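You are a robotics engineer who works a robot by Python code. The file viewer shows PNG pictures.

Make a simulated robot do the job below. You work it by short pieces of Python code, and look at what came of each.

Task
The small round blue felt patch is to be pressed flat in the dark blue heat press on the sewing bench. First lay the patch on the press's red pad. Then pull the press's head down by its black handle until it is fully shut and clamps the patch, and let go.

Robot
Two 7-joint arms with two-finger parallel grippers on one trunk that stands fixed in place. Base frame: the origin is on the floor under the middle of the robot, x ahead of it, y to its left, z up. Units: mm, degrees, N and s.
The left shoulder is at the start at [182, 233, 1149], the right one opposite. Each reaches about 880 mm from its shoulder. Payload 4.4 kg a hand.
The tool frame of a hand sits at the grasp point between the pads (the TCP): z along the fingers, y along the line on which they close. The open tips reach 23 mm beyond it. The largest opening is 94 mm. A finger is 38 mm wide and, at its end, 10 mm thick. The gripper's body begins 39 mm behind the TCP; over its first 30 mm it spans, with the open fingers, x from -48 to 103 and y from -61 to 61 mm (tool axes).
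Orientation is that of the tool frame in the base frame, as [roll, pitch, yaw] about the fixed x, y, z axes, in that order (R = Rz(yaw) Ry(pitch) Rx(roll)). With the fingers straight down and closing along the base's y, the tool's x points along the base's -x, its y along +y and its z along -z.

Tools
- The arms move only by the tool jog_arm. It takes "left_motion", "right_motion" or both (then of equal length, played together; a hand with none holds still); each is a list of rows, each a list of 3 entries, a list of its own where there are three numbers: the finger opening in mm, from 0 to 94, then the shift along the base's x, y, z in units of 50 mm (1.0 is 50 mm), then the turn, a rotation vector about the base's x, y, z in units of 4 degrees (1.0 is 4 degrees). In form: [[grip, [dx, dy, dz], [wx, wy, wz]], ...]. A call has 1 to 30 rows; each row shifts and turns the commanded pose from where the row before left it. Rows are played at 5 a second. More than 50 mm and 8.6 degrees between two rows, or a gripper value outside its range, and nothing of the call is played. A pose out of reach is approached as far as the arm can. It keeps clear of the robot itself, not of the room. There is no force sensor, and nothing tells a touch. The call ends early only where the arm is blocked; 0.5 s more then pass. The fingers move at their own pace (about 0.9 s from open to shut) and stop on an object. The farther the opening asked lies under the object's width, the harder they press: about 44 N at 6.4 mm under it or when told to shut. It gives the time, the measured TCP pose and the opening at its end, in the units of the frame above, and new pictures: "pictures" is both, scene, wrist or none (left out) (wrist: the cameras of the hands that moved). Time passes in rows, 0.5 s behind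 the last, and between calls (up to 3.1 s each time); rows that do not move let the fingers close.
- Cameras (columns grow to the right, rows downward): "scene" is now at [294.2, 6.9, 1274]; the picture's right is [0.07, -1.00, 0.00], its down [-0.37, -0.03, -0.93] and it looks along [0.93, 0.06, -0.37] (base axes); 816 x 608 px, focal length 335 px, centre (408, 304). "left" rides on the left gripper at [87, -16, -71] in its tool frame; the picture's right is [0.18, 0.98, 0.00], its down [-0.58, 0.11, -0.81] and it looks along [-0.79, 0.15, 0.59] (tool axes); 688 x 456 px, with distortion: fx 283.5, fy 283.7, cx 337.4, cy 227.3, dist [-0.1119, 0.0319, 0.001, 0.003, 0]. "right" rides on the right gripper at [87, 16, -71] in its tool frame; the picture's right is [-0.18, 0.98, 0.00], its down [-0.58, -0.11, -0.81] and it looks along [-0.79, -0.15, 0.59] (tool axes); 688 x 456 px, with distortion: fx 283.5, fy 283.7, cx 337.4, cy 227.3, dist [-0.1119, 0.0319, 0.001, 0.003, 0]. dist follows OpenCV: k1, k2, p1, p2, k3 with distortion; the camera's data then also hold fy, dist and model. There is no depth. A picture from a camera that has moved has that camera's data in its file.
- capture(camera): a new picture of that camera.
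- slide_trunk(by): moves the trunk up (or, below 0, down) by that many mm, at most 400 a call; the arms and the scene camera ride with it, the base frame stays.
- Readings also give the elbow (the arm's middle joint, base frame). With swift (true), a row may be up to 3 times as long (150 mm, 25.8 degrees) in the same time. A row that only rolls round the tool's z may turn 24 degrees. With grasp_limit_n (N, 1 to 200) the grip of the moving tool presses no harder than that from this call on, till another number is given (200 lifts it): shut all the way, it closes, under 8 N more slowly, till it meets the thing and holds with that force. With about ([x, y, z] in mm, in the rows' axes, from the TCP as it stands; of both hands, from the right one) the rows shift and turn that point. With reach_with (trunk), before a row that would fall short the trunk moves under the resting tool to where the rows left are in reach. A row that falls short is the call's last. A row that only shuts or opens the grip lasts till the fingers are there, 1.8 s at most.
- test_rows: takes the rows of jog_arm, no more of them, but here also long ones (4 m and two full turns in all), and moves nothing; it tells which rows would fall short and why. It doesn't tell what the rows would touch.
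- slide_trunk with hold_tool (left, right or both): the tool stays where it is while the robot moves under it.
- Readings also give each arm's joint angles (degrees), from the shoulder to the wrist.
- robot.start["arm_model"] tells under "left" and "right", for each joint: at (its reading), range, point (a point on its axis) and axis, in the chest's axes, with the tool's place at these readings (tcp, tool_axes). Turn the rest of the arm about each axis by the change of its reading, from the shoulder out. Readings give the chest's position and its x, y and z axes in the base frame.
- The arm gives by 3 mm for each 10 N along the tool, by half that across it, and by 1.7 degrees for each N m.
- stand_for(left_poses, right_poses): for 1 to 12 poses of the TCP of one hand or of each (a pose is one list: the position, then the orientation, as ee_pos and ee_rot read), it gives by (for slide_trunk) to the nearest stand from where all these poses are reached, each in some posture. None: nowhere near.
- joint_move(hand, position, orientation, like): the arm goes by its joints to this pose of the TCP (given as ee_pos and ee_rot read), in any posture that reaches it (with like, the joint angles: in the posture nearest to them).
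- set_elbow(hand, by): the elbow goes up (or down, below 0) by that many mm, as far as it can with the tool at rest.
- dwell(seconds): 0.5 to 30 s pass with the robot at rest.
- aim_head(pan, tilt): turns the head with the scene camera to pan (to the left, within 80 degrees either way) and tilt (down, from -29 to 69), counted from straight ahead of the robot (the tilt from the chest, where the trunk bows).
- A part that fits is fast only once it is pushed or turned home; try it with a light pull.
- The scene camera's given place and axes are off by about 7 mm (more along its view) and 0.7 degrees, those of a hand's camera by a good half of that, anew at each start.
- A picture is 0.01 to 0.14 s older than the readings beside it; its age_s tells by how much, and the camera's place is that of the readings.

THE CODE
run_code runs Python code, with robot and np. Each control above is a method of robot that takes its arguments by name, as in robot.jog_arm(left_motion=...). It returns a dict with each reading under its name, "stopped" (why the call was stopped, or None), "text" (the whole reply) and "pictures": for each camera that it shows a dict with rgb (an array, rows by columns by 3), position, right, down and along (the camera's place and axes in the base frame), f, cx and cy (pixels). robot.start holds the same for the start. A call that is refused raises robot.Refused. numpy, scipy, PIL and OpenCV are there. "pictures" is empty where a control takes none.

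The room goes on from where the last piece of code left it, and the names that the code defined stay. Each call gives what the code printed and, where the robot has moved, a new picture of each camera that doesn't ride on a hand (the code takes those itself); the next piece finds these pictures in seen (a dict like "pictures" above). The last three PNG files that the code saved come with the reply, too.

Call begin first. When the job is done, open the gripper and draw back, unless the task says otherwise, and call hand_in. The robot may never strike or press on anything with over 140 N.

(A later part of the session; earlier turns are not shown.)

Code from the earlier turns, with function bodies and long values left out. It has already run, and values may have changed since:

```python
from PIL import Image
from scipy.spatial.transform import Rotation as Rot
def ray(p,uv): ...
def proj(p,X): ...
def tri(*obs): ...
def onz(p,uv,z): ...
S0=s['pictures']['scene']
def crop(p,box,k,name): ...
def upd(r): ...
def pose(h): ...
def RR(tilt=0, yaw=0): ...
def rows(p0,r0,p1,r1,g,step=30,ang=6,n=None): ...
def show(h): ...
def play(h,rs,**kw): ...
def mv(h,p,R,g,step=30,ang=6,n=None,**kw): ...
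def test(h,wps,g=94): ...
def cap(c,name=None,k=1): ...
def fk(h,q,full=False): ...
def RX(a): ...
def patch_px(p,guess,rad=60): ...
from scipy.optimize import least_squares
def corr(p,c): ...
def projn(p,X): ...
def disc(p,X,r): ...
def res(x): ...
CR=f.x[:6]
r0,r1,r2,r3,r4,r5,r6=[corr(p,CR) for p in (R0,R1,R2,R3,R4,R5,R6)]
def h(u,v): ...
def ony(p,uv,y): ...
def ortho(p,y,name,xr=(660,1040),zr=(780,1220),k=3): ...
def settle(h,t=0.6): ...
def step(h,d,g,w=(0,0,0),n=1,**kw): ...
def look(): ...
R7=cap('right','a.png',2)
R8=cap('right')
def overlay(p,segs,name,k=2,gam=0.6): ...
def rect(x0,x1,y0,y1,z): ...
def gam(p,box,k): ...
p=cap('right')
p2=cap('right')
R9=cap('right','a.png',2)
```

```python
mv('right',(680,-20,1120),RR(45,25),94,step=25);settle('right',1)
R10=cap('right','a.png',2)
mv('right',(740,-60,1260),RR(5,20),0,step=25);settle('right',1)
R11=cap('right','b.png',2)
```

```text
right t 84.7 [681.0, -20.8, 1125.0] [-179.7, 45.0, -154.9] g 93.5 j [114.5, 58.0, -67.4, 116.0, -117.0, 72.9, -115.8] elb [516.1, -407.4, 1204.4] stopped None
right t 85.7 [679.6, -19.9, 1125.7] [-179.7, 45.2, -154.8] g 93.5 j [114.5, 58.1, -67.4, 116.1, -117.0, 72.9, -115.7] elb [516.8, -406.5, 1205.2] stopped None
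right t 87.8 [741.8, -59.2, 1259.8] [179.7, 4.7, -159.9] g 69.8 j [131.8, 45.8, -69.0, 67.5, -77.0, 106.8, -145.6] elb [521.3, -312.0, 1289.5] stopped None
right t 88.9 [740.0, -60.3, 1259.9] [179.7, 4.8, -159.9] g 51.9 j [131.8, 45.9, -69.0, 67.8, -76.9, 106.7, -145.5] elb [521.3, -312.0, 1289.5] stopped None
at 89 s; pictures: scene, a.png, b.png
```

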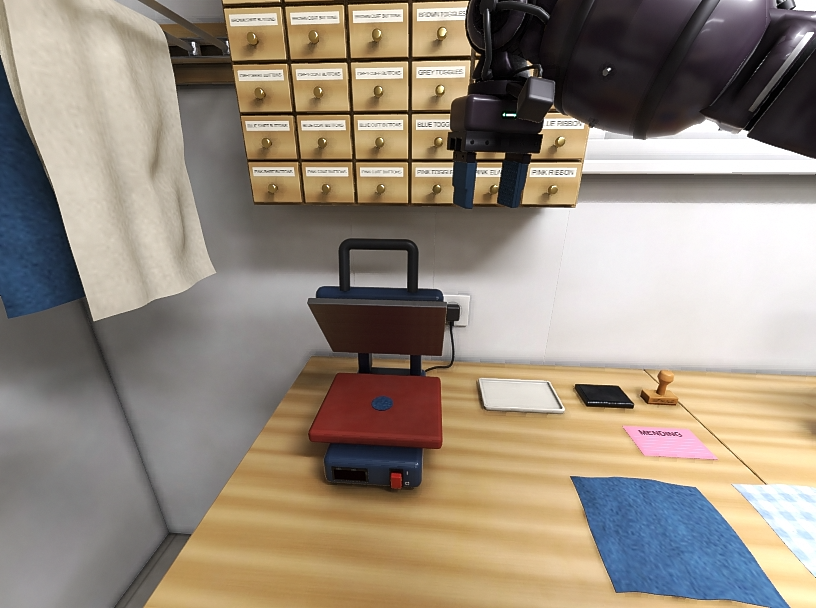

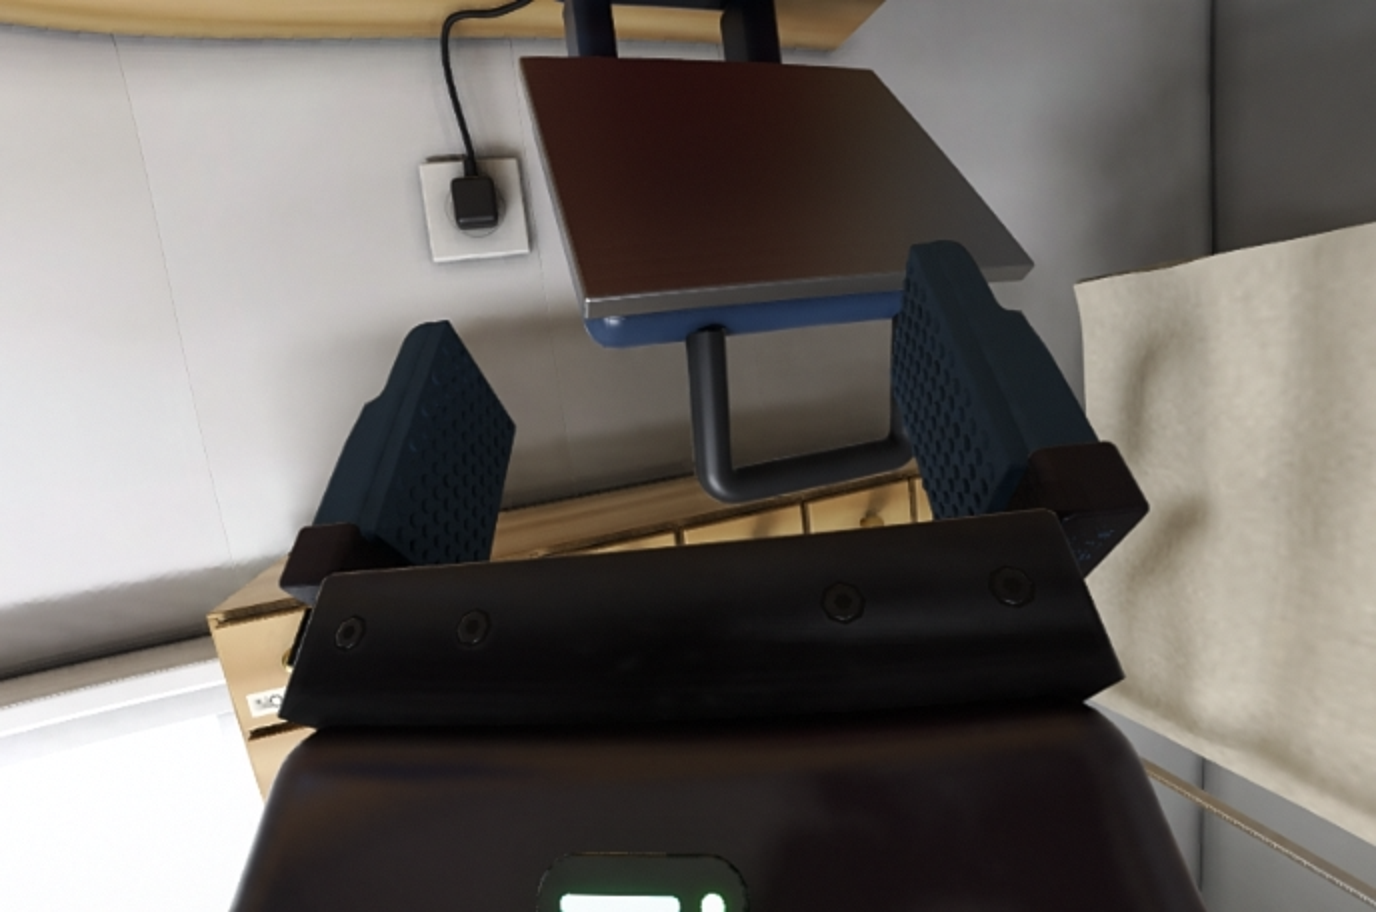

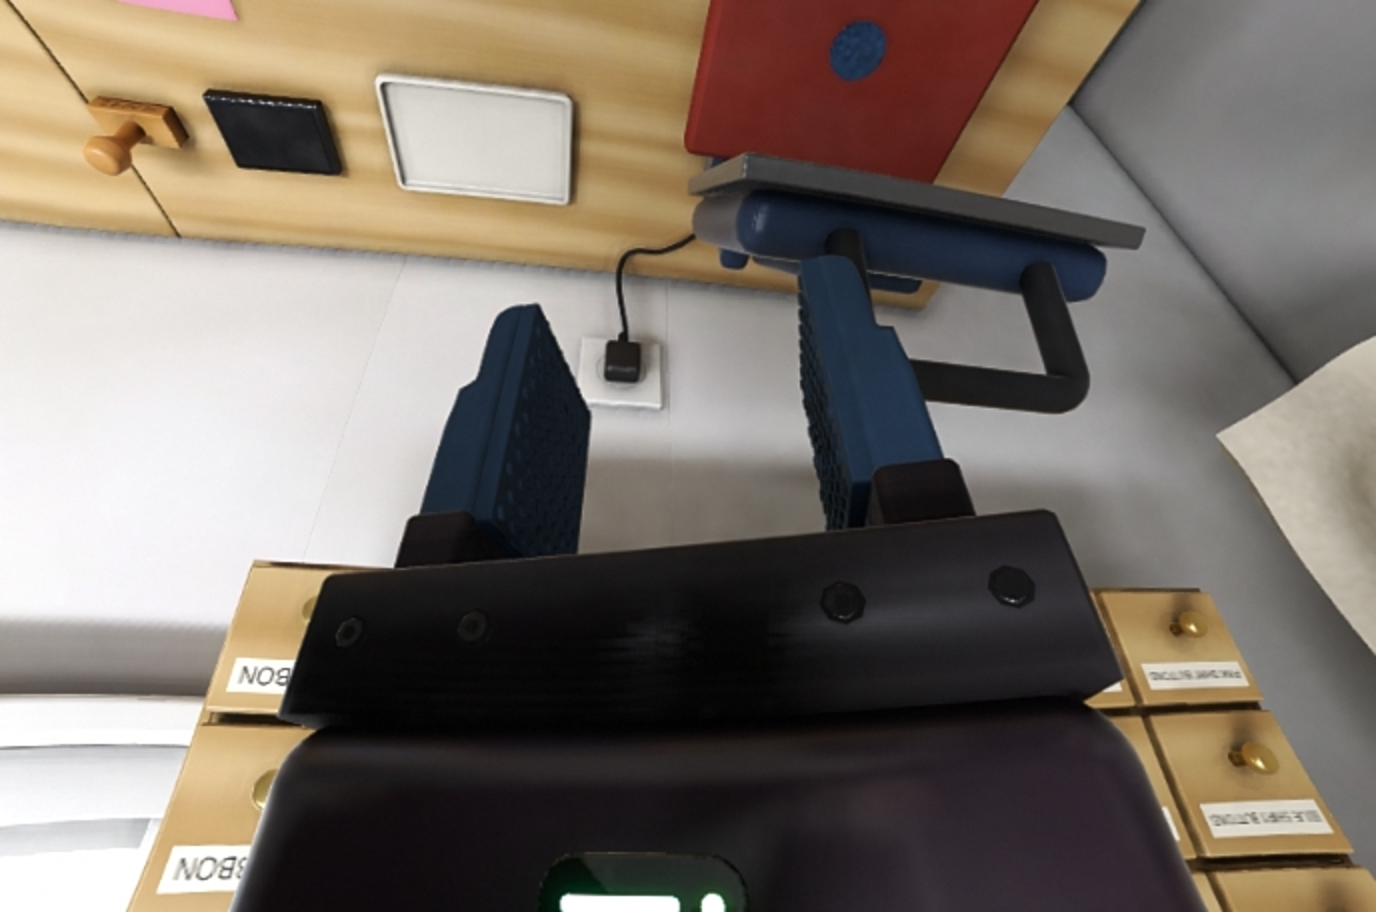

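```python
r7,r8,r9,r10,r11=[corr(p,CR) for p in (R7,R8,R9,R10,R11)]
FR=tri((r9,h(692,157)),(r10,h(586,298)),(r11,h(747,153)),(r4,h(807,334)));print('FR',FR)
FL=tri((r9,h(1063,214)),(r10,h(1033,263)),(r11,h(1146,228)));print('FL',FL)
BR=tri((r9,h(628,88)),(r10,h(520,58)),(r5,h(667,324)),(r6,h(599,432)),(r2,h(1010,303)),(r1,h(1194,477)));print('BR',BR)
BL=tri((r10,h(872,70)),(r7,h(958,431)),(r8,h(1039,472)));print('BL',BL)
obs=[(r9,h(850,380)),(r9,h(885,382)),(r10,h(800,471)),(r10,h(860,459)),(r11,h(950,384)),(r11,h(1030,392))]
def rb(x):
    o=[]
    for p,uv in obs:
        c,d=ray(p,uv);n=np.cross(d,[0,1,0]);n/=np.linalg.norm(n);o.append((np.array([x[0],0,x[1]])-c)@n)
    return o
fb=least_squares(rb,[815,1170]);print('bar',fb.x,fb.fun, 'r4',ony(r4,h(754,477),40))
def onx(p,uv,x):
    o,d=ray(p,uv);return o+d*(x-o[0])/d[0]
print('legs',onx(r9,h(787,330),812),onx(r10,h(711,430),812),onx(r11,h(1058,340),812))
print('cloth',tri((r9,h(1101,346)),(r10,h(1074,285)),(r11,h(1216,436)),(S0,(215,273))),tri((S0,(93,320)),(r4,h(825,361))))
print('patch',onz(r11,h(858,50),883.5))
```

```text
FR (array([ 777.19,  -17.2 , 1084.84]), [array([0.7, 0.3]), array([-1.4,  2.8]), array([1. , 0.5]), array([ 0.3, -2.2])])
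FL (array([ 777.68,  200.66, 1080.97]), [array([ 0.7, -0.8]), array([-0.6,  0.3]), array([-0.1,  0.5])])
BR (array([881.21, -17.08, 938.87]), [array([ 0.7, -1.2]), array([-0.6, -0.7]), array([-0.8,  1. ]), array([ 0.6, -0.3]), array([-0.2,  1.7]), array([-1.7, -0.1])])
BL (array([879.32, 199.38, 938.38]), [array([-0.3, -0. ]), array([-0.4, -0.1]), array([1.3, 0.2])])
bar [ 818.45 1169.18] [-0.38 -0.88  0.2   0.38  0.05  0.78] r4 [ 815.99   40.   1172.75]
legs [ 812.     35.39 1147.27] [ 812.     38.46 1141.05] [ 812.    146.6  1137.53]
cloth (array([ 947.33,  460.83, 1076.01]), [array([ 0.5, -0.8]), array([-0.4,  0.2]), array([-0.1,  0.4]), array([-0.1, -0.2])]) (array([ 700.6 ,  486.33, 1081.12]), [array([-0.2, -2.8]), array([ 0.4, -1.4])])
patch [794.84  87.69 883.5 ]
at 89 s; pictures: none, as the robot has not moved
```

```python
mv('right',(760,-200,1180),RR(0,0),94,step=30)
mv('right',(800,-270,1070),RR(0,0),94,step=30)
play('right',[[94,[0,0,0],[0,0,-270/4/14]] for _ in range(14)])
mv('right',(770,-230,960),RR(38,90),94,step=20);settle('right')
R12=cap('right','a.png',2)
H=np.array([939.5,90.5,923.]);B0=np.array([817.5,90.5,1170.])
def RY(a): return Rot.from_euler('y',a,degrees=True)
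def GL(t): return RY(-t)*RR(0,90)
def arc(a,t0=30): return H+RY(-a).apply(B0-H),GL(t0+a)
print(arc(55)[0],GL(30).as_matrix())
pre=B0-90*GL(30).apply([0,0,1]);print(pre)
test('left',[((600,130,1320),GL(15)),(pre,GL(30)),arc(0)]+[arc(a) for a in (10,20,30,40,50,58)]+[(arc(55)[0]+[-70,0,10],GL(85))])
```

```text
right t 92.8 [759.2, -201.9, 1175.8] [-179.8, -0.1, -179.9] g 94.1 j [124.6, 61.2, -76.7, 75.5, -74.9, 102.2, -136.5] elb [491.5, -410.2, 1259.4] stopped None
right t 94.8 [800.6, -268.8, 1069.9] [-179.9, 0.3, 179.8] g 94.1 j [114.0, 62.9, -78.2, 71.0, -80.5, 93.2, -146.1] elb [498.1, -436.5, 1204.9] stopped None
right t 98.4 [801.8, -268.0, 1069.7] [-179.7, 0.2, -90.2] g 94.1 j [124.4, 63.2, -96.1, 71.0, -70.0, 85.5, 121.9] elb [490.2, -425.2, 1246.5] stopped None
right t 100.3 [769.8, -229.3, 959.7] [179.6, 37.9, -90.3] g 94.1 j [102.7, 69.5, -83.8, 79.7, -46.2, 61.0, 109.1] elb [466.8, -483.6, 1154.6] stopped None
right t 100.9 [769.5, -229.5, 959.8] [179.6, 37.9, -90.3] g 94.1 j [102.7, 69.5, -83.8, 79.7, -46.3, 61.1, 109.2] elb [467.5, -488.3, 1157.3] stopped None
[667.19  90.5  964.74] [[-0.   -0.87  0.5 ]
 [-1.    0.    0.  ]
 [-0.   -0.5  -0.87]]
[ 772.5    90.5  1247.94]
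left hand would fall short: row 9 (row 9: joint 3, 5 at its end (1 is at the shoulder); short by 10.0 mm and 2.0 degrees; another posture of the arm reaches the last pose; with reach_with the robot looks for a place from which the rows are in reach)
at 101 s; pictures: scene, a.png
```

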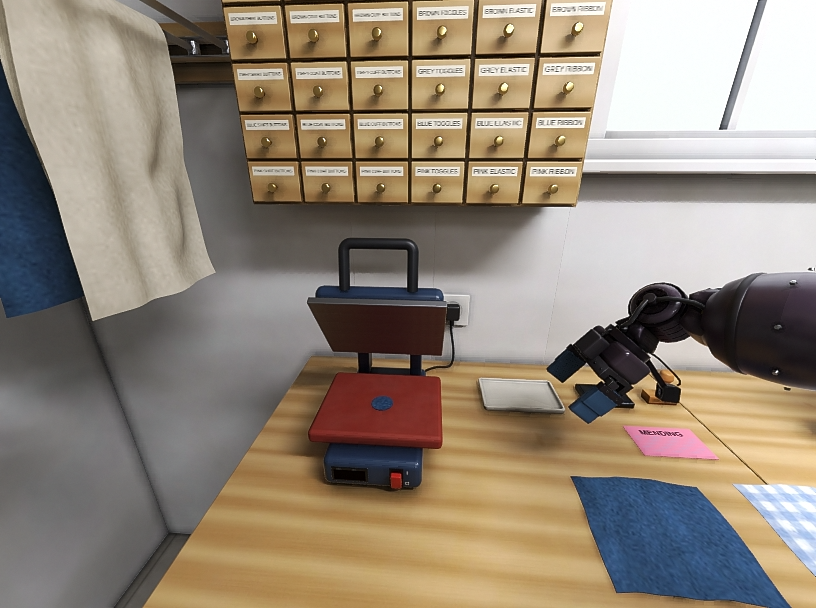

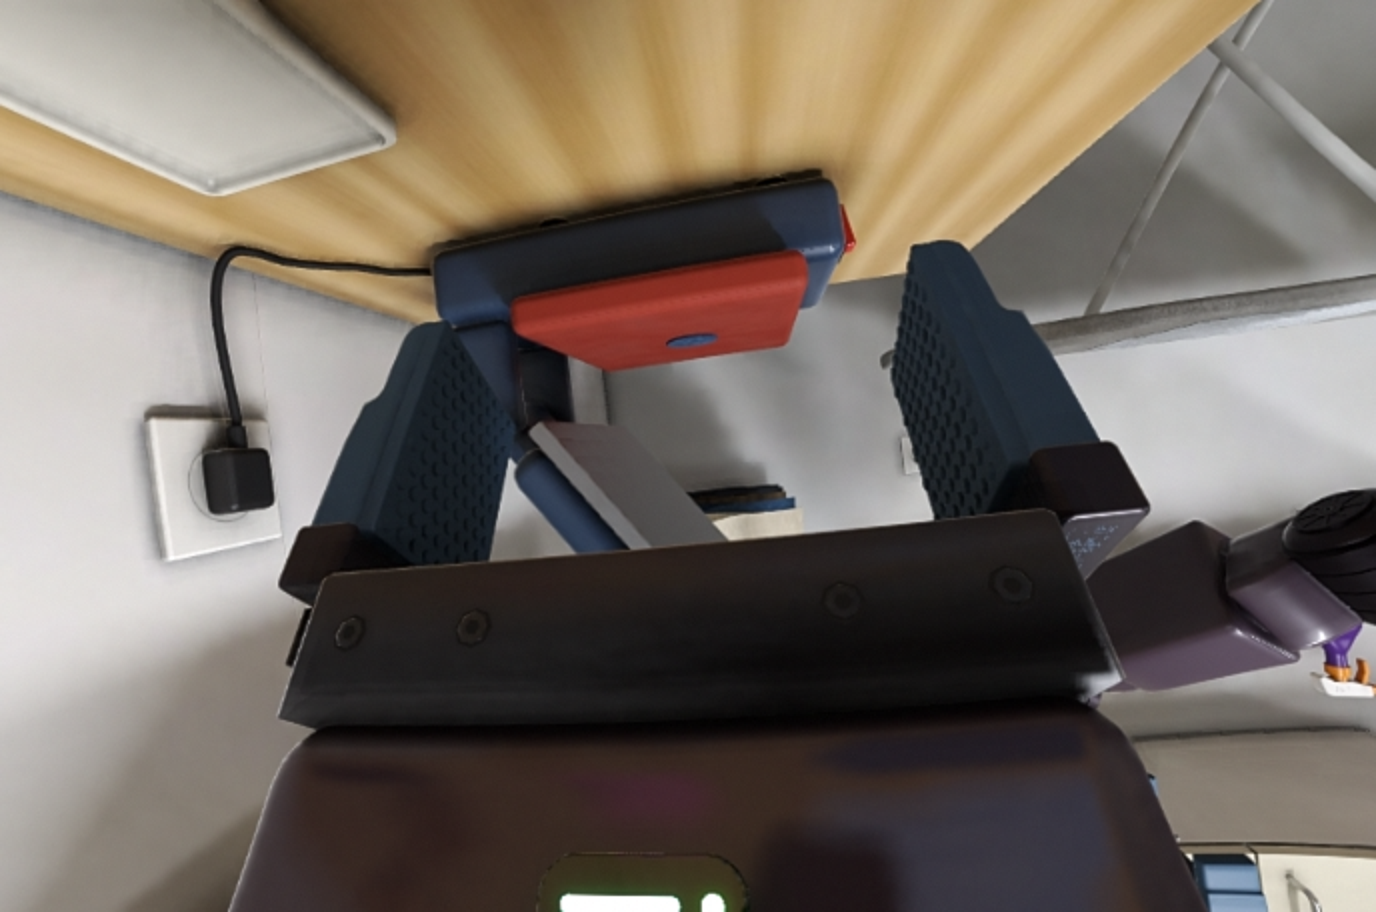

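```python
for t0 in (0,8,15,20):
    pre=B0-90*GL(t0).apply([0,0,1]);print(t0)
    test('left',[((600,130,1320),GL(10)),(pre,GL(t0)),arc(0,t0)]+[arc(a,t0) for a in (10,20,30,40,50,55,60)]+[(arc(55)[0]-70*GL(t0+55).apply([0,0,1]),GL(t0+55))])
```

```text
0
every row is in reach
8
every row is in reach
15
every row is in reach
20
every row is in reach
at 101 s; pictures: scene
```

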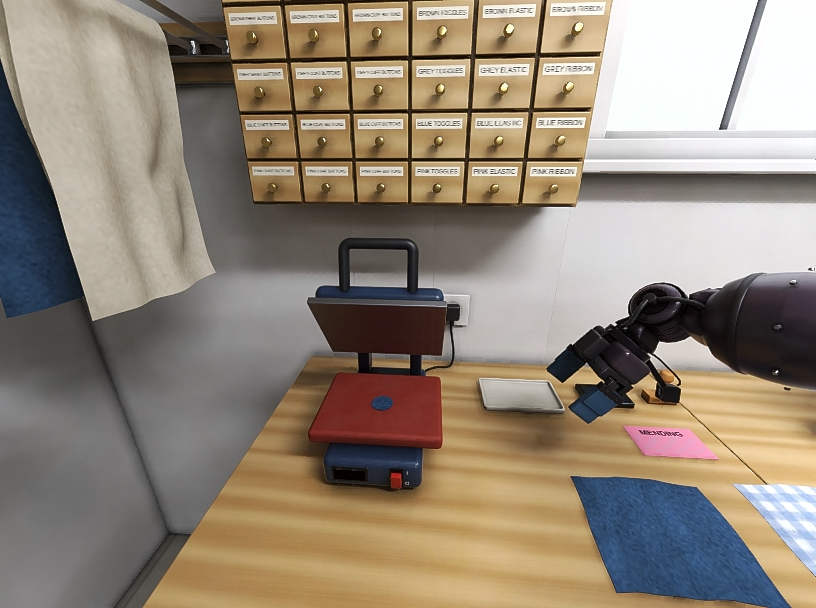

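```python
T0=15
mv('left',(600,130,1330),GL(10),60,step=25,ang=7)
mv('left',B0-70*GL(T0).apply([0,0,1]),GL(T0),60,step=20);settle('left',1)
L3=cap('left')
def barsegs(a=0):
    b=H+RY(-a).apply(B0-H);return [(b+[0,-50,0],b+[0,50,0])]
overlay(L3,barsegs(),'a.png')
```

```text
left t 104.7 [599.9, 130.0, 1330.8] [-170.0, 0.0, -89.7] g 59.8 j [151.1, 67.3, -83.1, 96.3, -60.5, 102.4, -25.5] elb [419.7, 418.0, 1373.7] stopped None
left t 108.2 [797.9, 89.0, 1237.8] [-164.8, 0.0, -90.3] g 59.8 j [137.0, 48.3, -87.1, 65.5, -76.5, 90.4, -43.8] elb [505.3, 319.2, 1315.1] stopped None
left t 109.2 [797.9, 89.0, 1237.9] [-164.8, 0.0, -90.3] g 59.8 j [137.1, 48.4, -87.1, 65.5, -76.5, 90.4, -43.8] elb [505.3, 319.2, 1315.1] stopped None
at 109 s; pictures: scene, a.png
```

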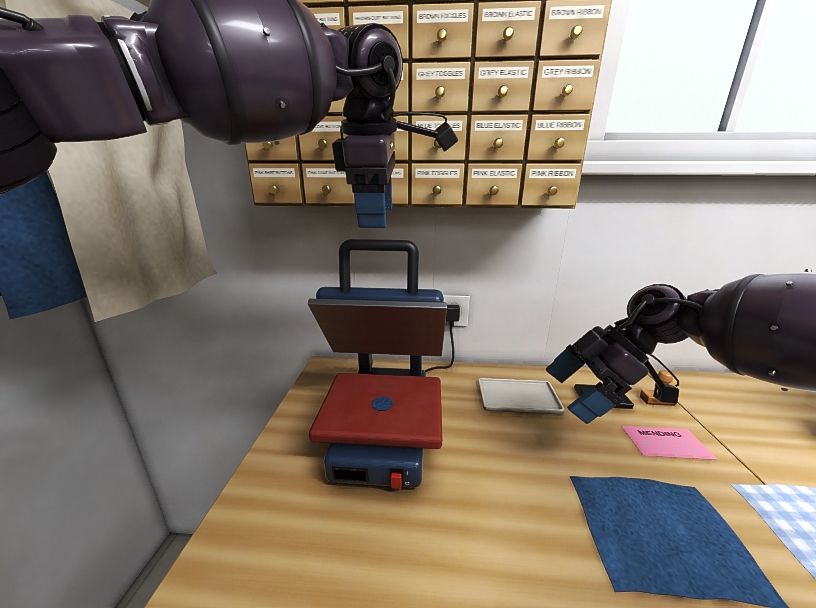

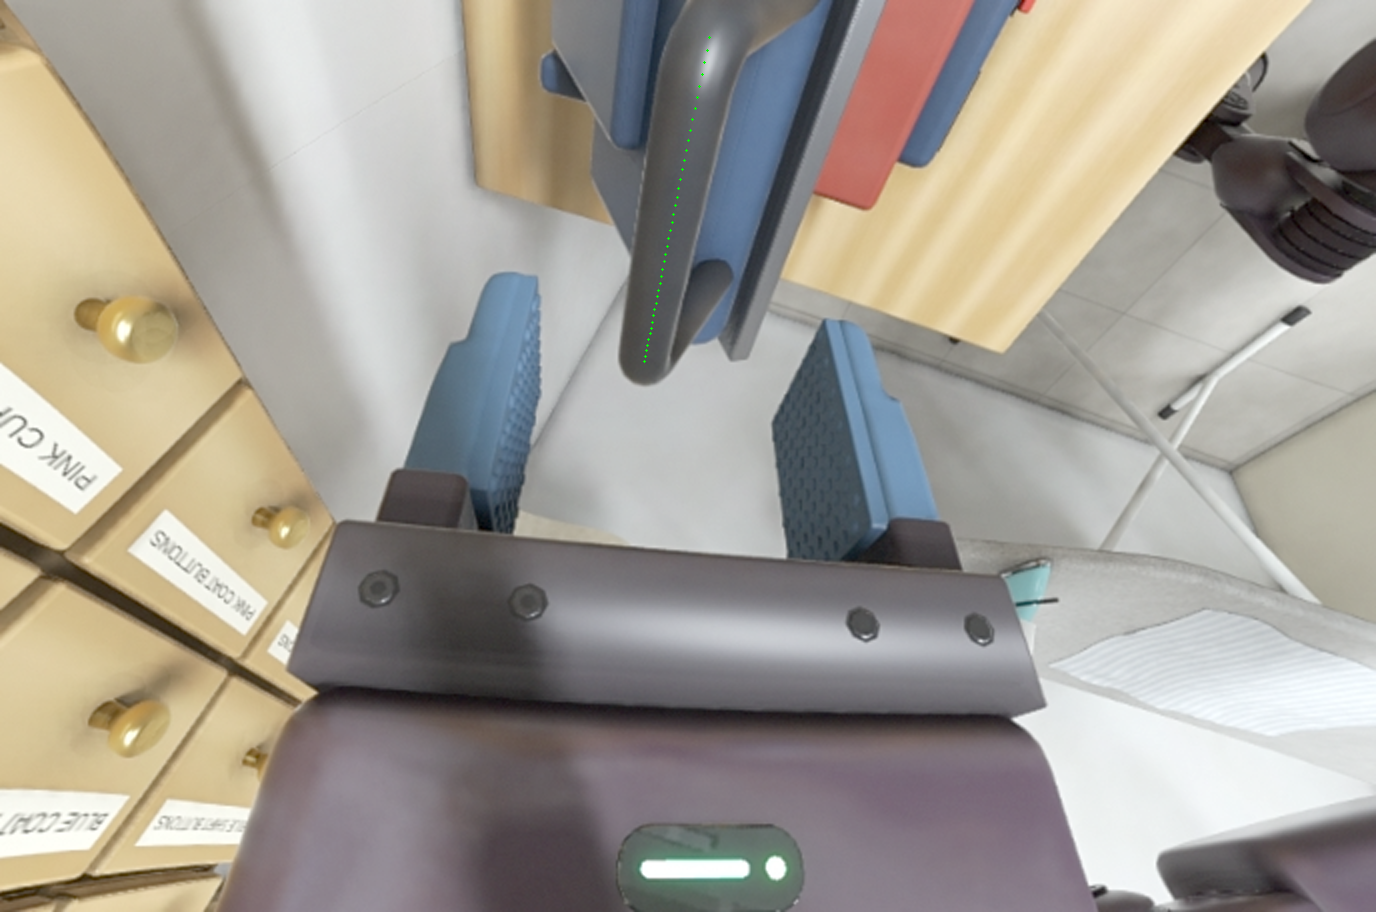

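```python
mv('left',B0,GL(T0),60,step=12);settle('left')
overlay(cap('left'),barsegs(),'a.png')
play('left',[[g,[0,0,0],[0,0,0]] for g in (45,35,27,20,14,8,0)]);settle('left')
overlay(cap('left'),barsegs(),'b.png')
```

```text
left t 110.8 [818.8, 91.3, 1168.7] [-165.2, 0.0, -90.0] g 59.8 j [133.5, 47.9, -90.4, 67.0, -77.6, 84.1, -43.0] elb [517.8, 325.5, 1285.5] stopped None
left t 111.4 [818.6, 90.5, 1169.7] [-165.1, 0.0, -90.0] g 59.8 j [133.5, 47.9, -90.4, 67.0, -77.6, 84.0, -43.0] elb [521.8, 321.3, 1287.2] stopped None
left t 113.1 [818.8, 91.8, 1168.2] [-165.1, 0.1, -90.1] g 17.7 j [133.4, 48.0, -90.4, 67.2, -77.6, 84.0, -43.0] elb [517.4, 320.3, 1287.4] stopped None
left t 113.7 [818.7, 91.8, 1168.1] [-165.1, 0.1, -90.1] g 17.7 j [133.4, 48.0, -90.4, 67.2, -77.7, 84.0, -43.0] elb [517.4, 320.3, 1287.4] stopped None
at 114 s; pictures: scene, a.png, b.png
```

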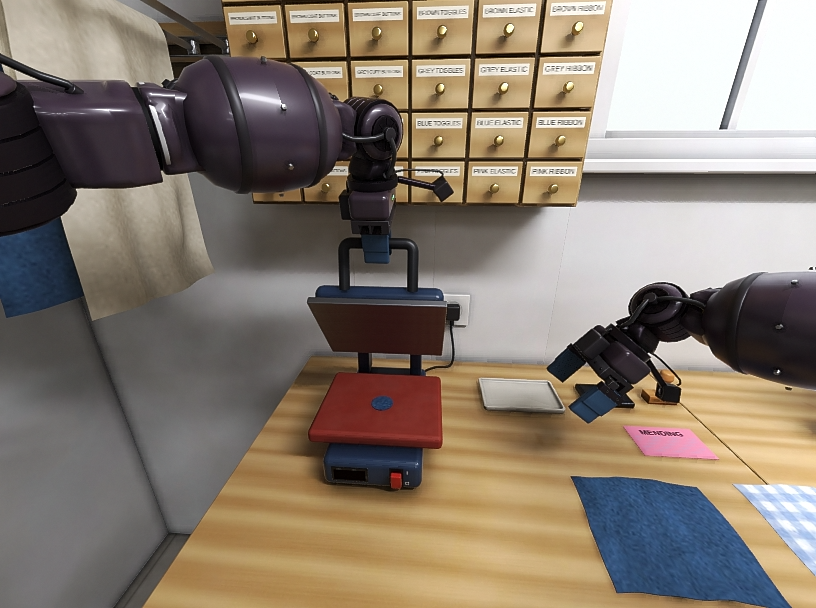

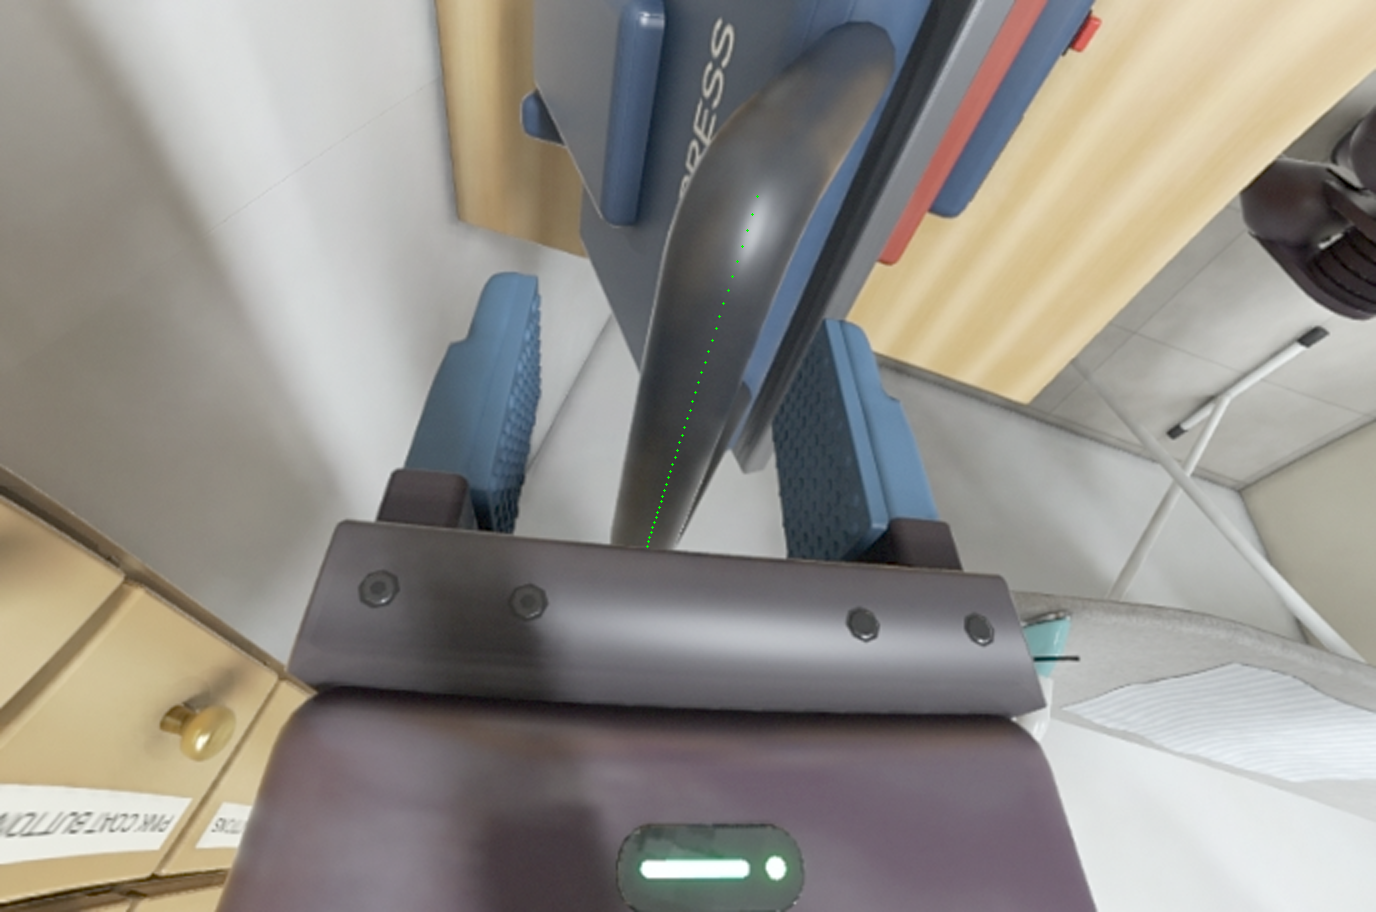

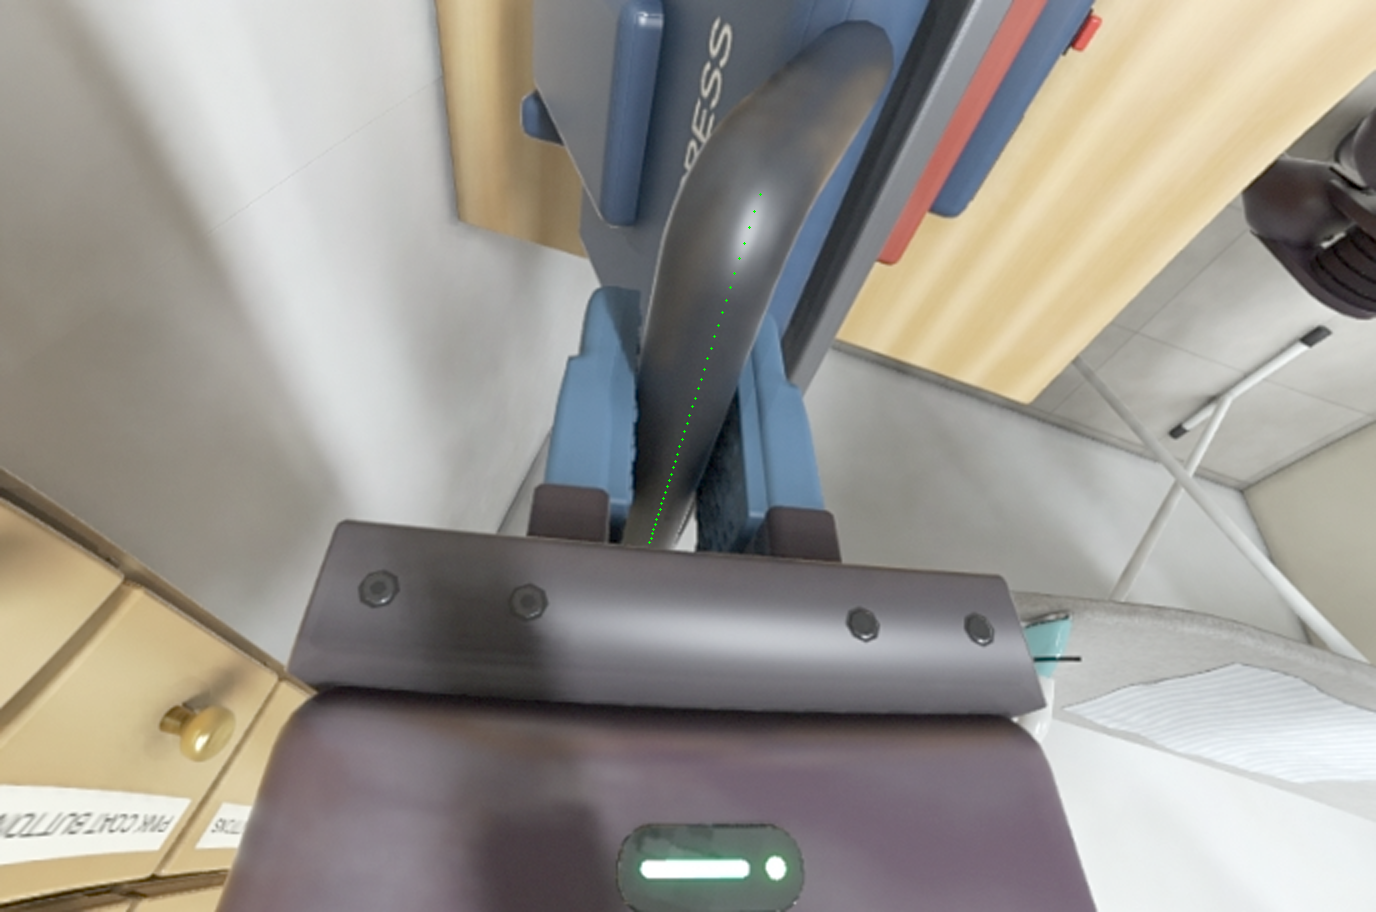

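```python
B0=np.array([818.6,91,1169.]);A=0.
def polar():
    p,_=pose('left');d=p-H;d0=B0-H
    return np.degrees(np.arctan2(-d[0],d[2])-np.arctan2(-d0[0],d0[2])),np.hypot(d[0],d[2])-np.hypot(d0[0],d0[2])
def swing(to,da=1.5,g=0):
    global A
    n=max(1,int(np.ceil(abs(to-A)/da)));aa=np.linspace(A,to,n+1);rs=[]
    for a,b in zip(aa,aa[1:]): rs+=rows(*arc(a,T0),*arc(b,T0),g,n=1)
    r=play('left',rs);A=to;settle('left');print('cmd',A,'meas angle, dR',np.round(polar(),2));return r
swing(8);swing(20)
overlay(cap('left'),barsegs(A),'a.png')
```

```text
left t 115.2 [786.7, 91.5, 1148.7] [-157.0, 0.1, -90.1] g 17.7 j [133.7, 54.6, -91.7, 84.2, -85.6, 76.4, -31.5] elb [507.6, 360.6, 1291.1] stopped None
left t 115.8 [786.6, 91.5, 1148.7] [-157.0, 0.1, -90.2] g 17.7 j [133.7, 54.6, -91.7, 84.3, -85.6, 76.4, -31.5] elb [503.2, 361.5, 1292.4] stopped None
cmd 8 meas angle, dR [ 7.94 -1.49]
left t 117.9 [743.3, 91.4, 1112.9] [-144.8, 0.0, -90.3] g 17.7 j [134.1, 60.3, -95.8, 103.5, -102.2, 68.7, -13.4] elb [489.4, 396.0, 1295.0] stopped None
left t 118.5 [743.0, 91.4, 1112.6] [-144.7, 0.0, -90.3] g 17.7 j [134.1, 60.3, -95.9, 103.6, -102.4, 68.6, -13.3] elb [490.0, 395.4, 1292.1] stopped None
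cmd 20 meas angle, dR [19.85 -1.05]
at 118 s; pictures: scene, a.png
```

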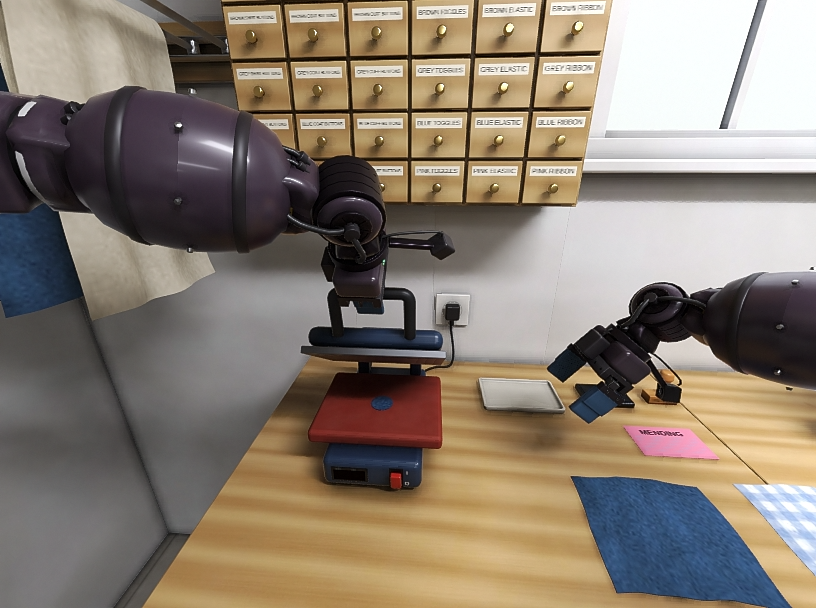

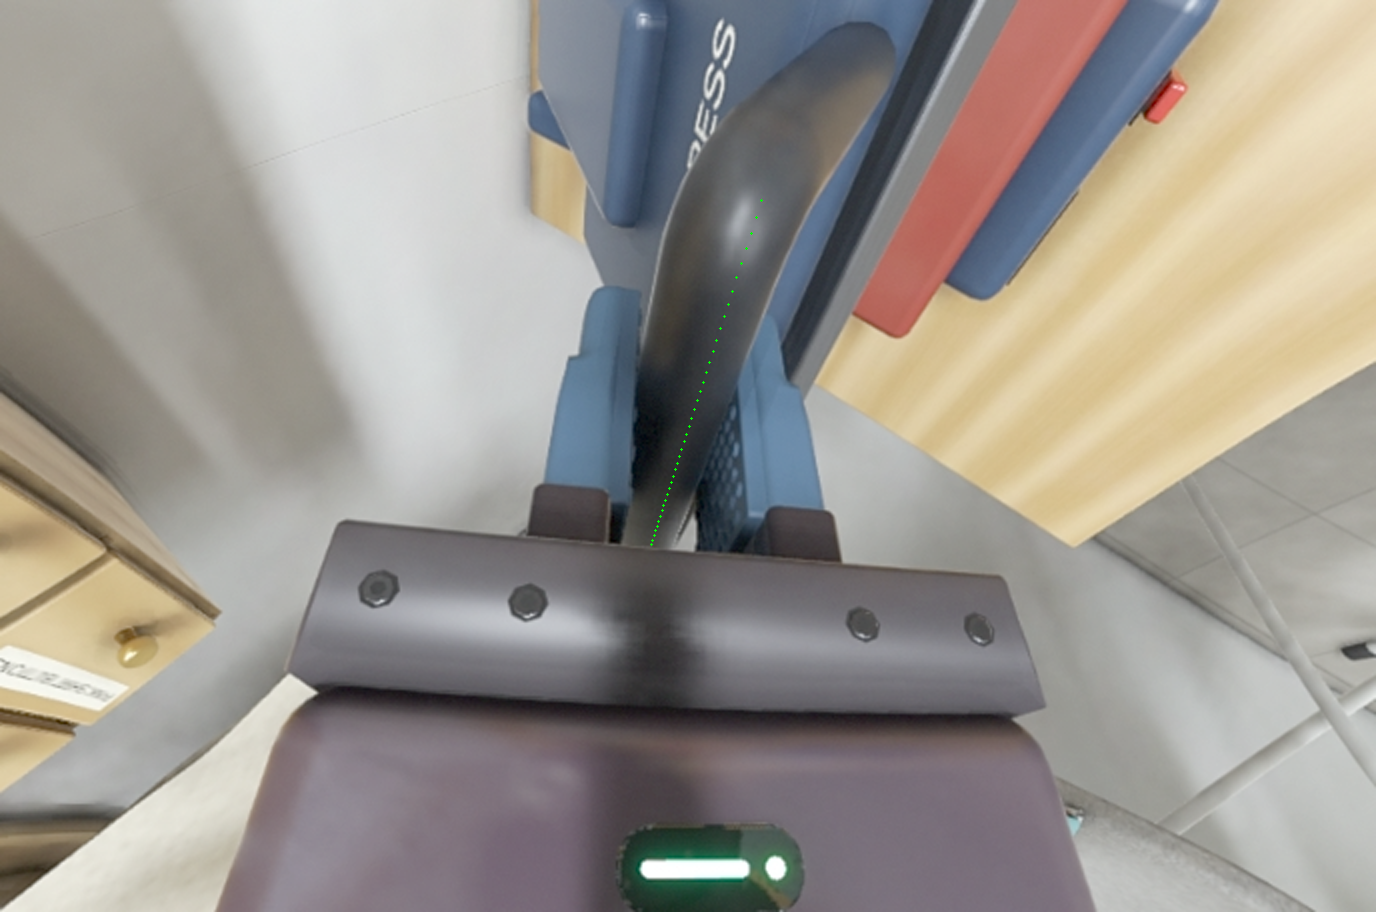

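```python
swing(35);swing(47)
overlay(cap('left'),barsegs(A),'a.png');R13=cap('right','b.png',2)
```

```text
left t 120.7 [701.1, 90.9, 1054.7] [-129.6, 0.1, -90.2] g 17.7 j [130.5, 61.8, -100.2, 120.3, -130.3, 70.3, 10.1] elb [493.8, 408.7, 1268.9] stopped None
left t 121.3 [701.0, 90.9, 1054.6] [-129.6, 0.1, -90.1] g 17.7 j [130.4, 61.8, -100.3, 120.3, -130.3, 70.3, 10.1] elb [493.8, 408.7, 1268.9] stopped None
cmd 35 meas angle, dR [34.94 -1.71]
left t 123.3 [678.9, 91.1, 1003.8] [-117.6, 0.2, -90.3] g 17.7 j [123.3, 58.7, -104.3, 126.6, -153.8, 78.9, 24.0] elb [508.9, 402.2, 1232.7] stopped None
left t 123.9 [678.8, 91.1, 1003.7] [-117.6, 0.2, -90.3] g 17.7 j [123.2, 58.7, -104.4, 126.6, -153.8, 78.9, 24.1] elb [508.9, 402.2, 1232.7] stopped None
cmd 47 meas angle, dR [46.63 -1.2 ]
at 124 s; pictures: scene, a.png, b.png
```

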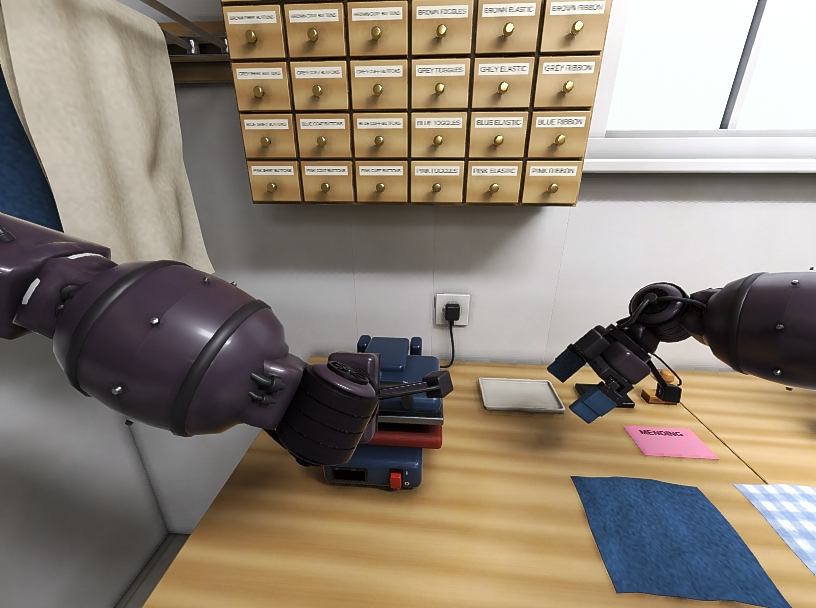

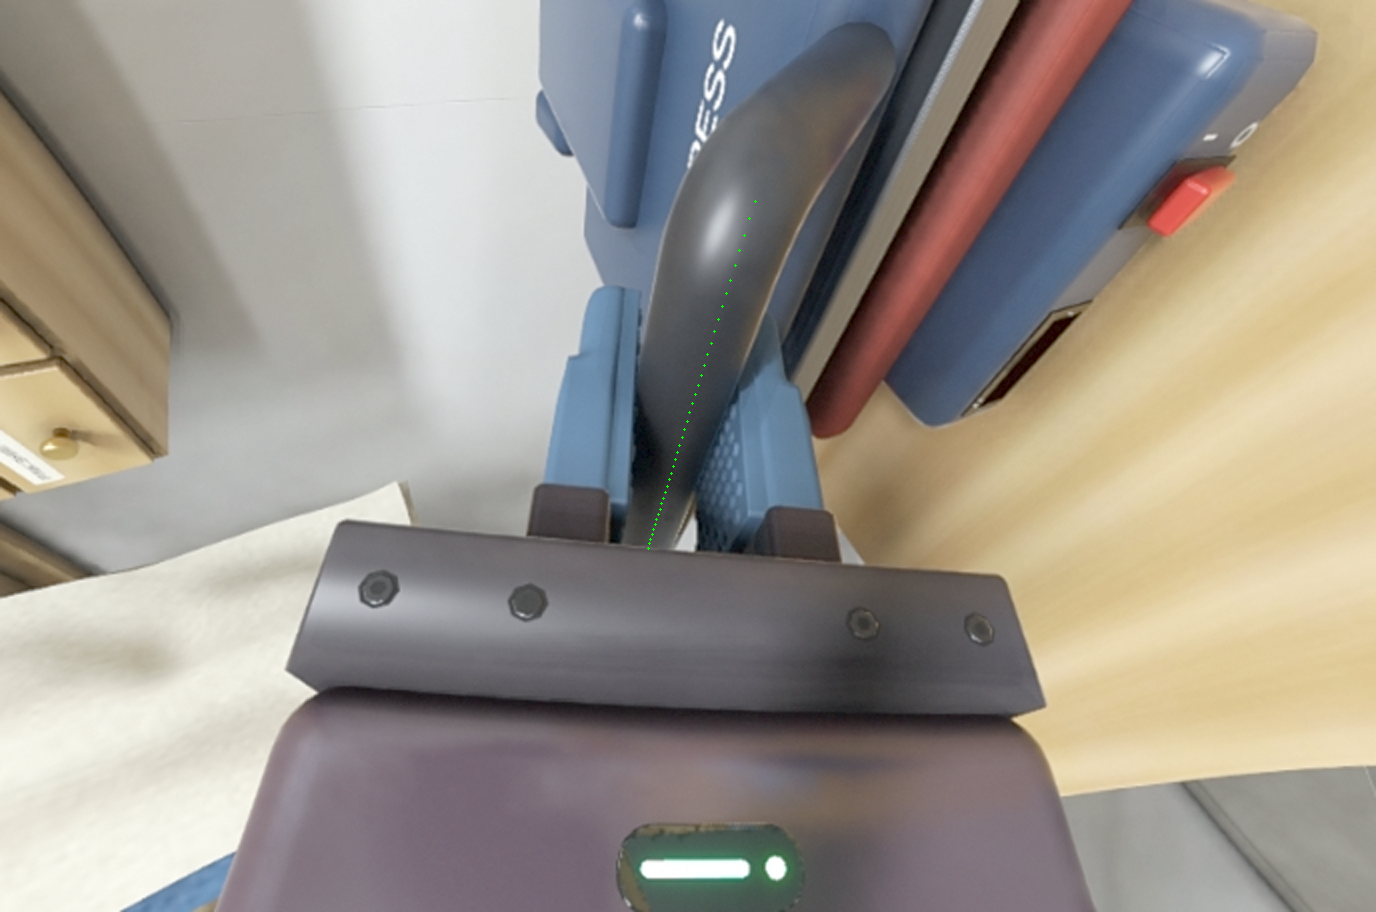

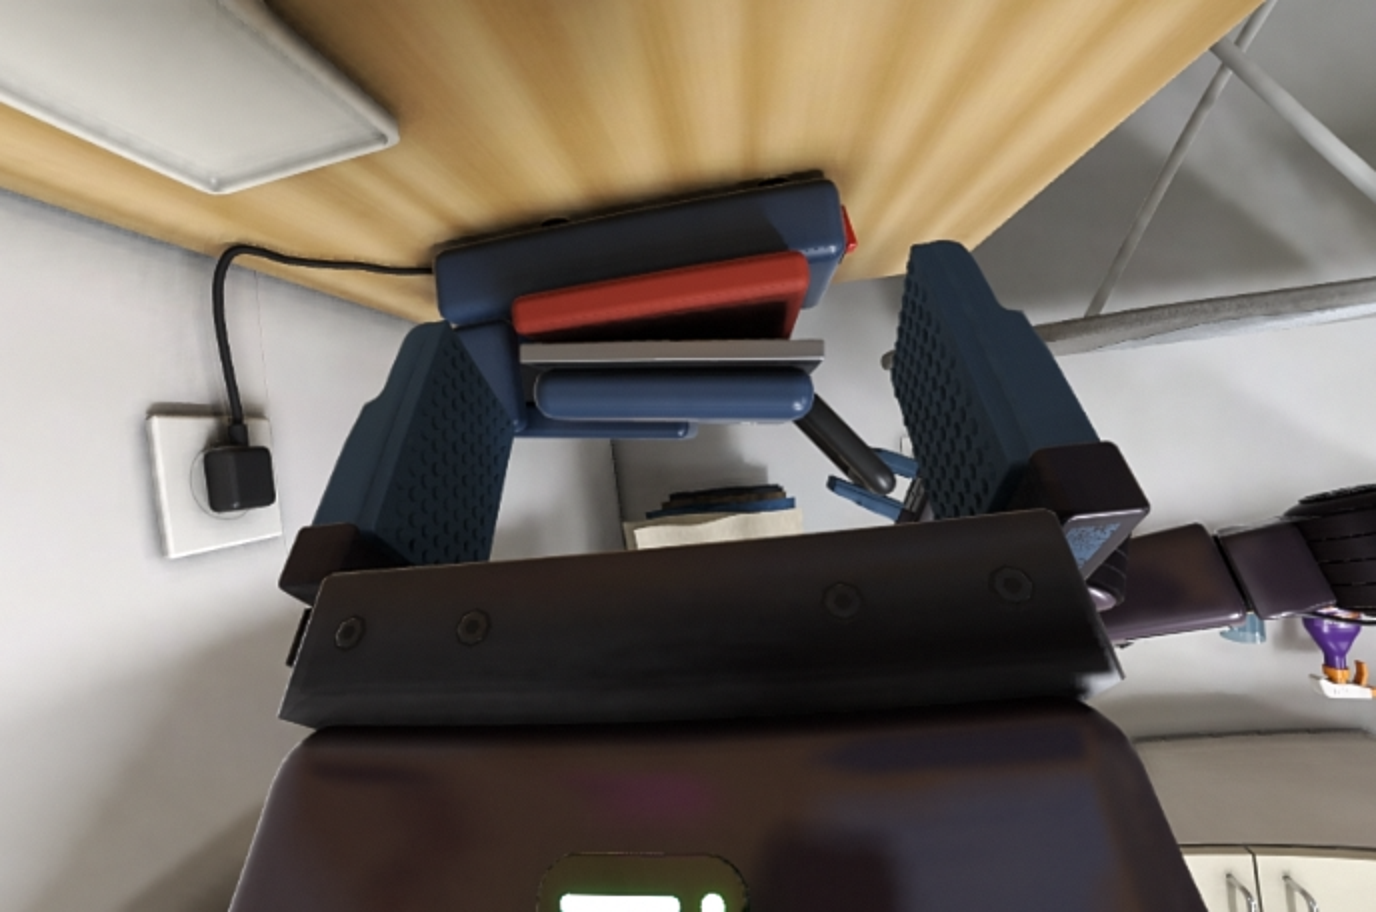

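```python
mv('right',(790,-150,884),RR(38,90),94,step=15);settle('right')
R14=cap('right');ortho(corr(R14,CR),-18,'a.png',xr=(640,980),zr=(830,1000),k=4)
test('left',[arc(a,T0) for a in (50,53,55,57,59)],g=0)
```

```text
right t 126.4 [790.2, -148.3, 887.1] [179.8, 37.8, -90.0] g 94.1 j [100.1, 57.4, -85.5, 73.7, -49.5, 53.8, 111.0] elb [510.9, -427.0, 1115.2] stopped None
right t 127.0 [790.1, -148.3, 887.0] [179.8, 37.8, -90.0] g 94.1 j [100.1, 57.4, -85.5, 73.7, -49.5, 53.8, 111.0] elb [510.9, -427.0, 1115.2] stopped None
every row is in reach
at 127 s; pictures: scene, a.png
```

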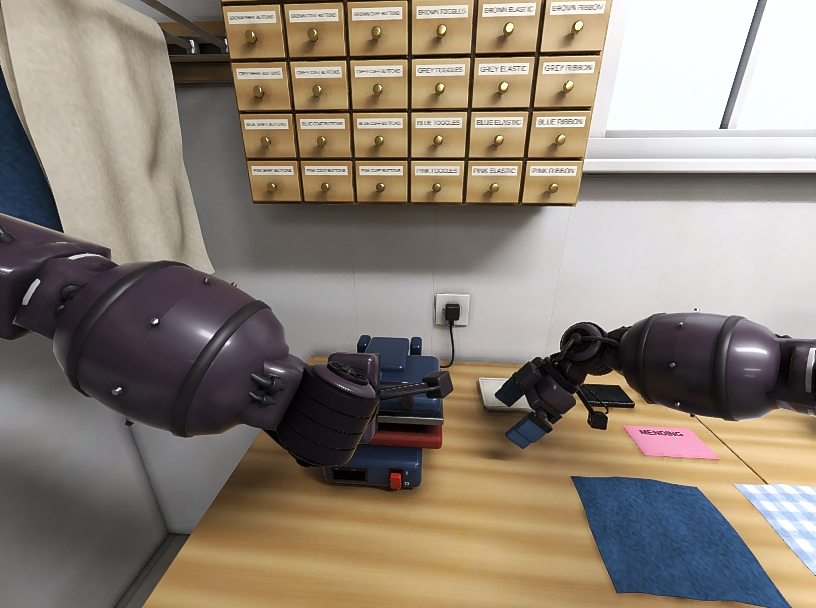

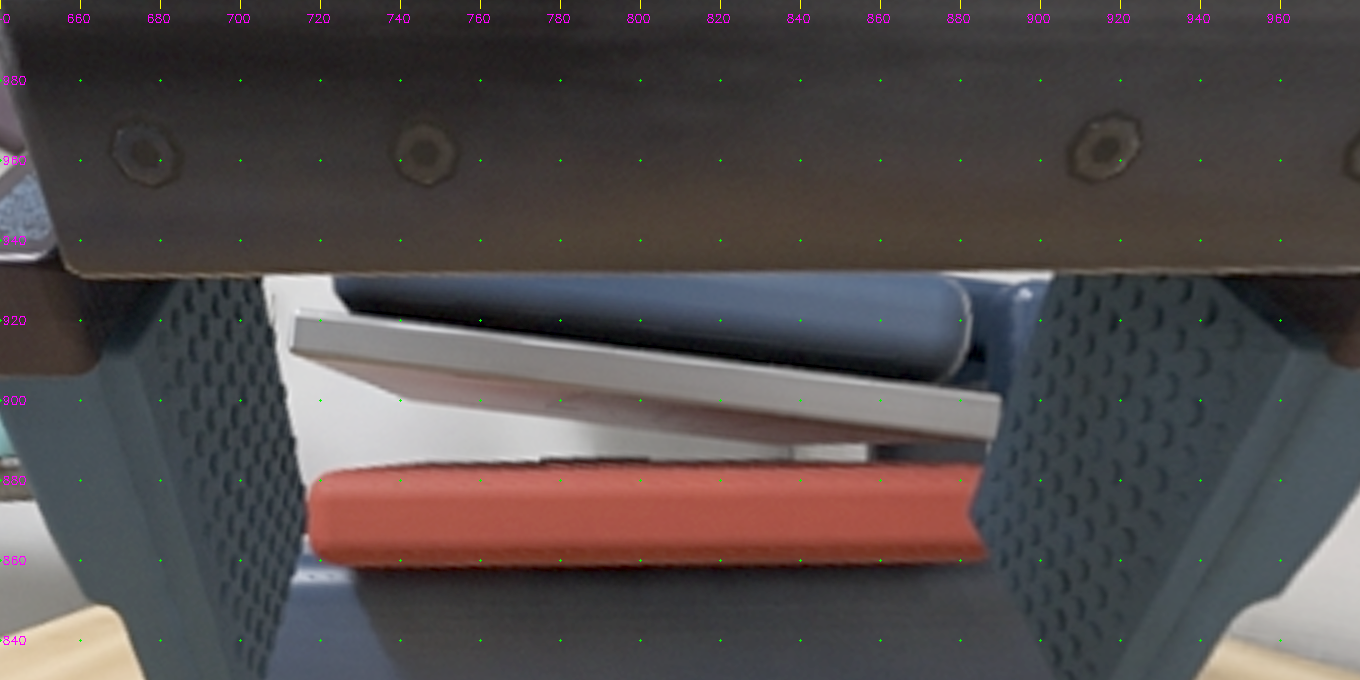

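```python
def side(name): 
    p=cap('right');ortho(corr(p,CR),-18,name,xr=(690,920),zr=(850,940),k=6);return p
swing(51,da=1);side('a.png')
swing(53,da=.7);side('b.png')
swing(54.5,da=.5);side('c.png')
```

```text
left t 128.3 [673.9, 90.5, 985.3] [-113.8, 0.1, -90.2] g 17.7 j [120.4, 57.1, -105.7, 127.2, -160.9, 82.5, 27.1] elb [515.7, 398.3, 1214.5] stopped None
left t 128.9 [673.8, 90.5, 985.1] [-113.8, 0.1, -90.2] g 17.7 j [120.4, 57.1, -105.7, 127.2, -161.0, 82.6, 27.1] elb [516.2, 399.5, 1211.0] stopped None
cmd 51 meas angle, dR [50.67 -1.24]
left t 129.8 [673.2, 91.7, 974.8] [-111.7, 0.0, -90.2] g 17.7 j [120.1, 55.8, -107.9, 127.2, -164.3, 84.1, 29.5] elb [519.7, 394.0, 1208.8] stopped None
left t 130.4 [673.2, 91.7, 974.7] [-111.6, 0.0, -90.2] g 17.7 j [120.1, 55.9, -107.9, 127.2, -164.3, 84.1, 29.5] elb [519.7, 394.0, 1208.8] stopped None
cmd 53 meas angle, dR [52.84 -2.83]
left t 131.3 [671.7, 91.1, 972.8] [-111.0, 0.2, -90.3] g 17.7 j [128.7, 51.7, -119.6, 126.5, -163.5, 81.8, 39.4] elb [519.5, 359.4, 1252.8] stopped None
left t 131.9 [671.7, 91.1, 972.8] [-110.9, 0.2, -90.3] g 17.7 j [128.9, 51.8, -119.5, 126.6, -163.4, 81.9, 39.4] elb [522.4, 358.2, 1250.7] stopped None
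cmd 54.5 meas angle, dR [53.29 -1.71]
at 132 s; pictures: scene, a.png, b.png, c.png
```

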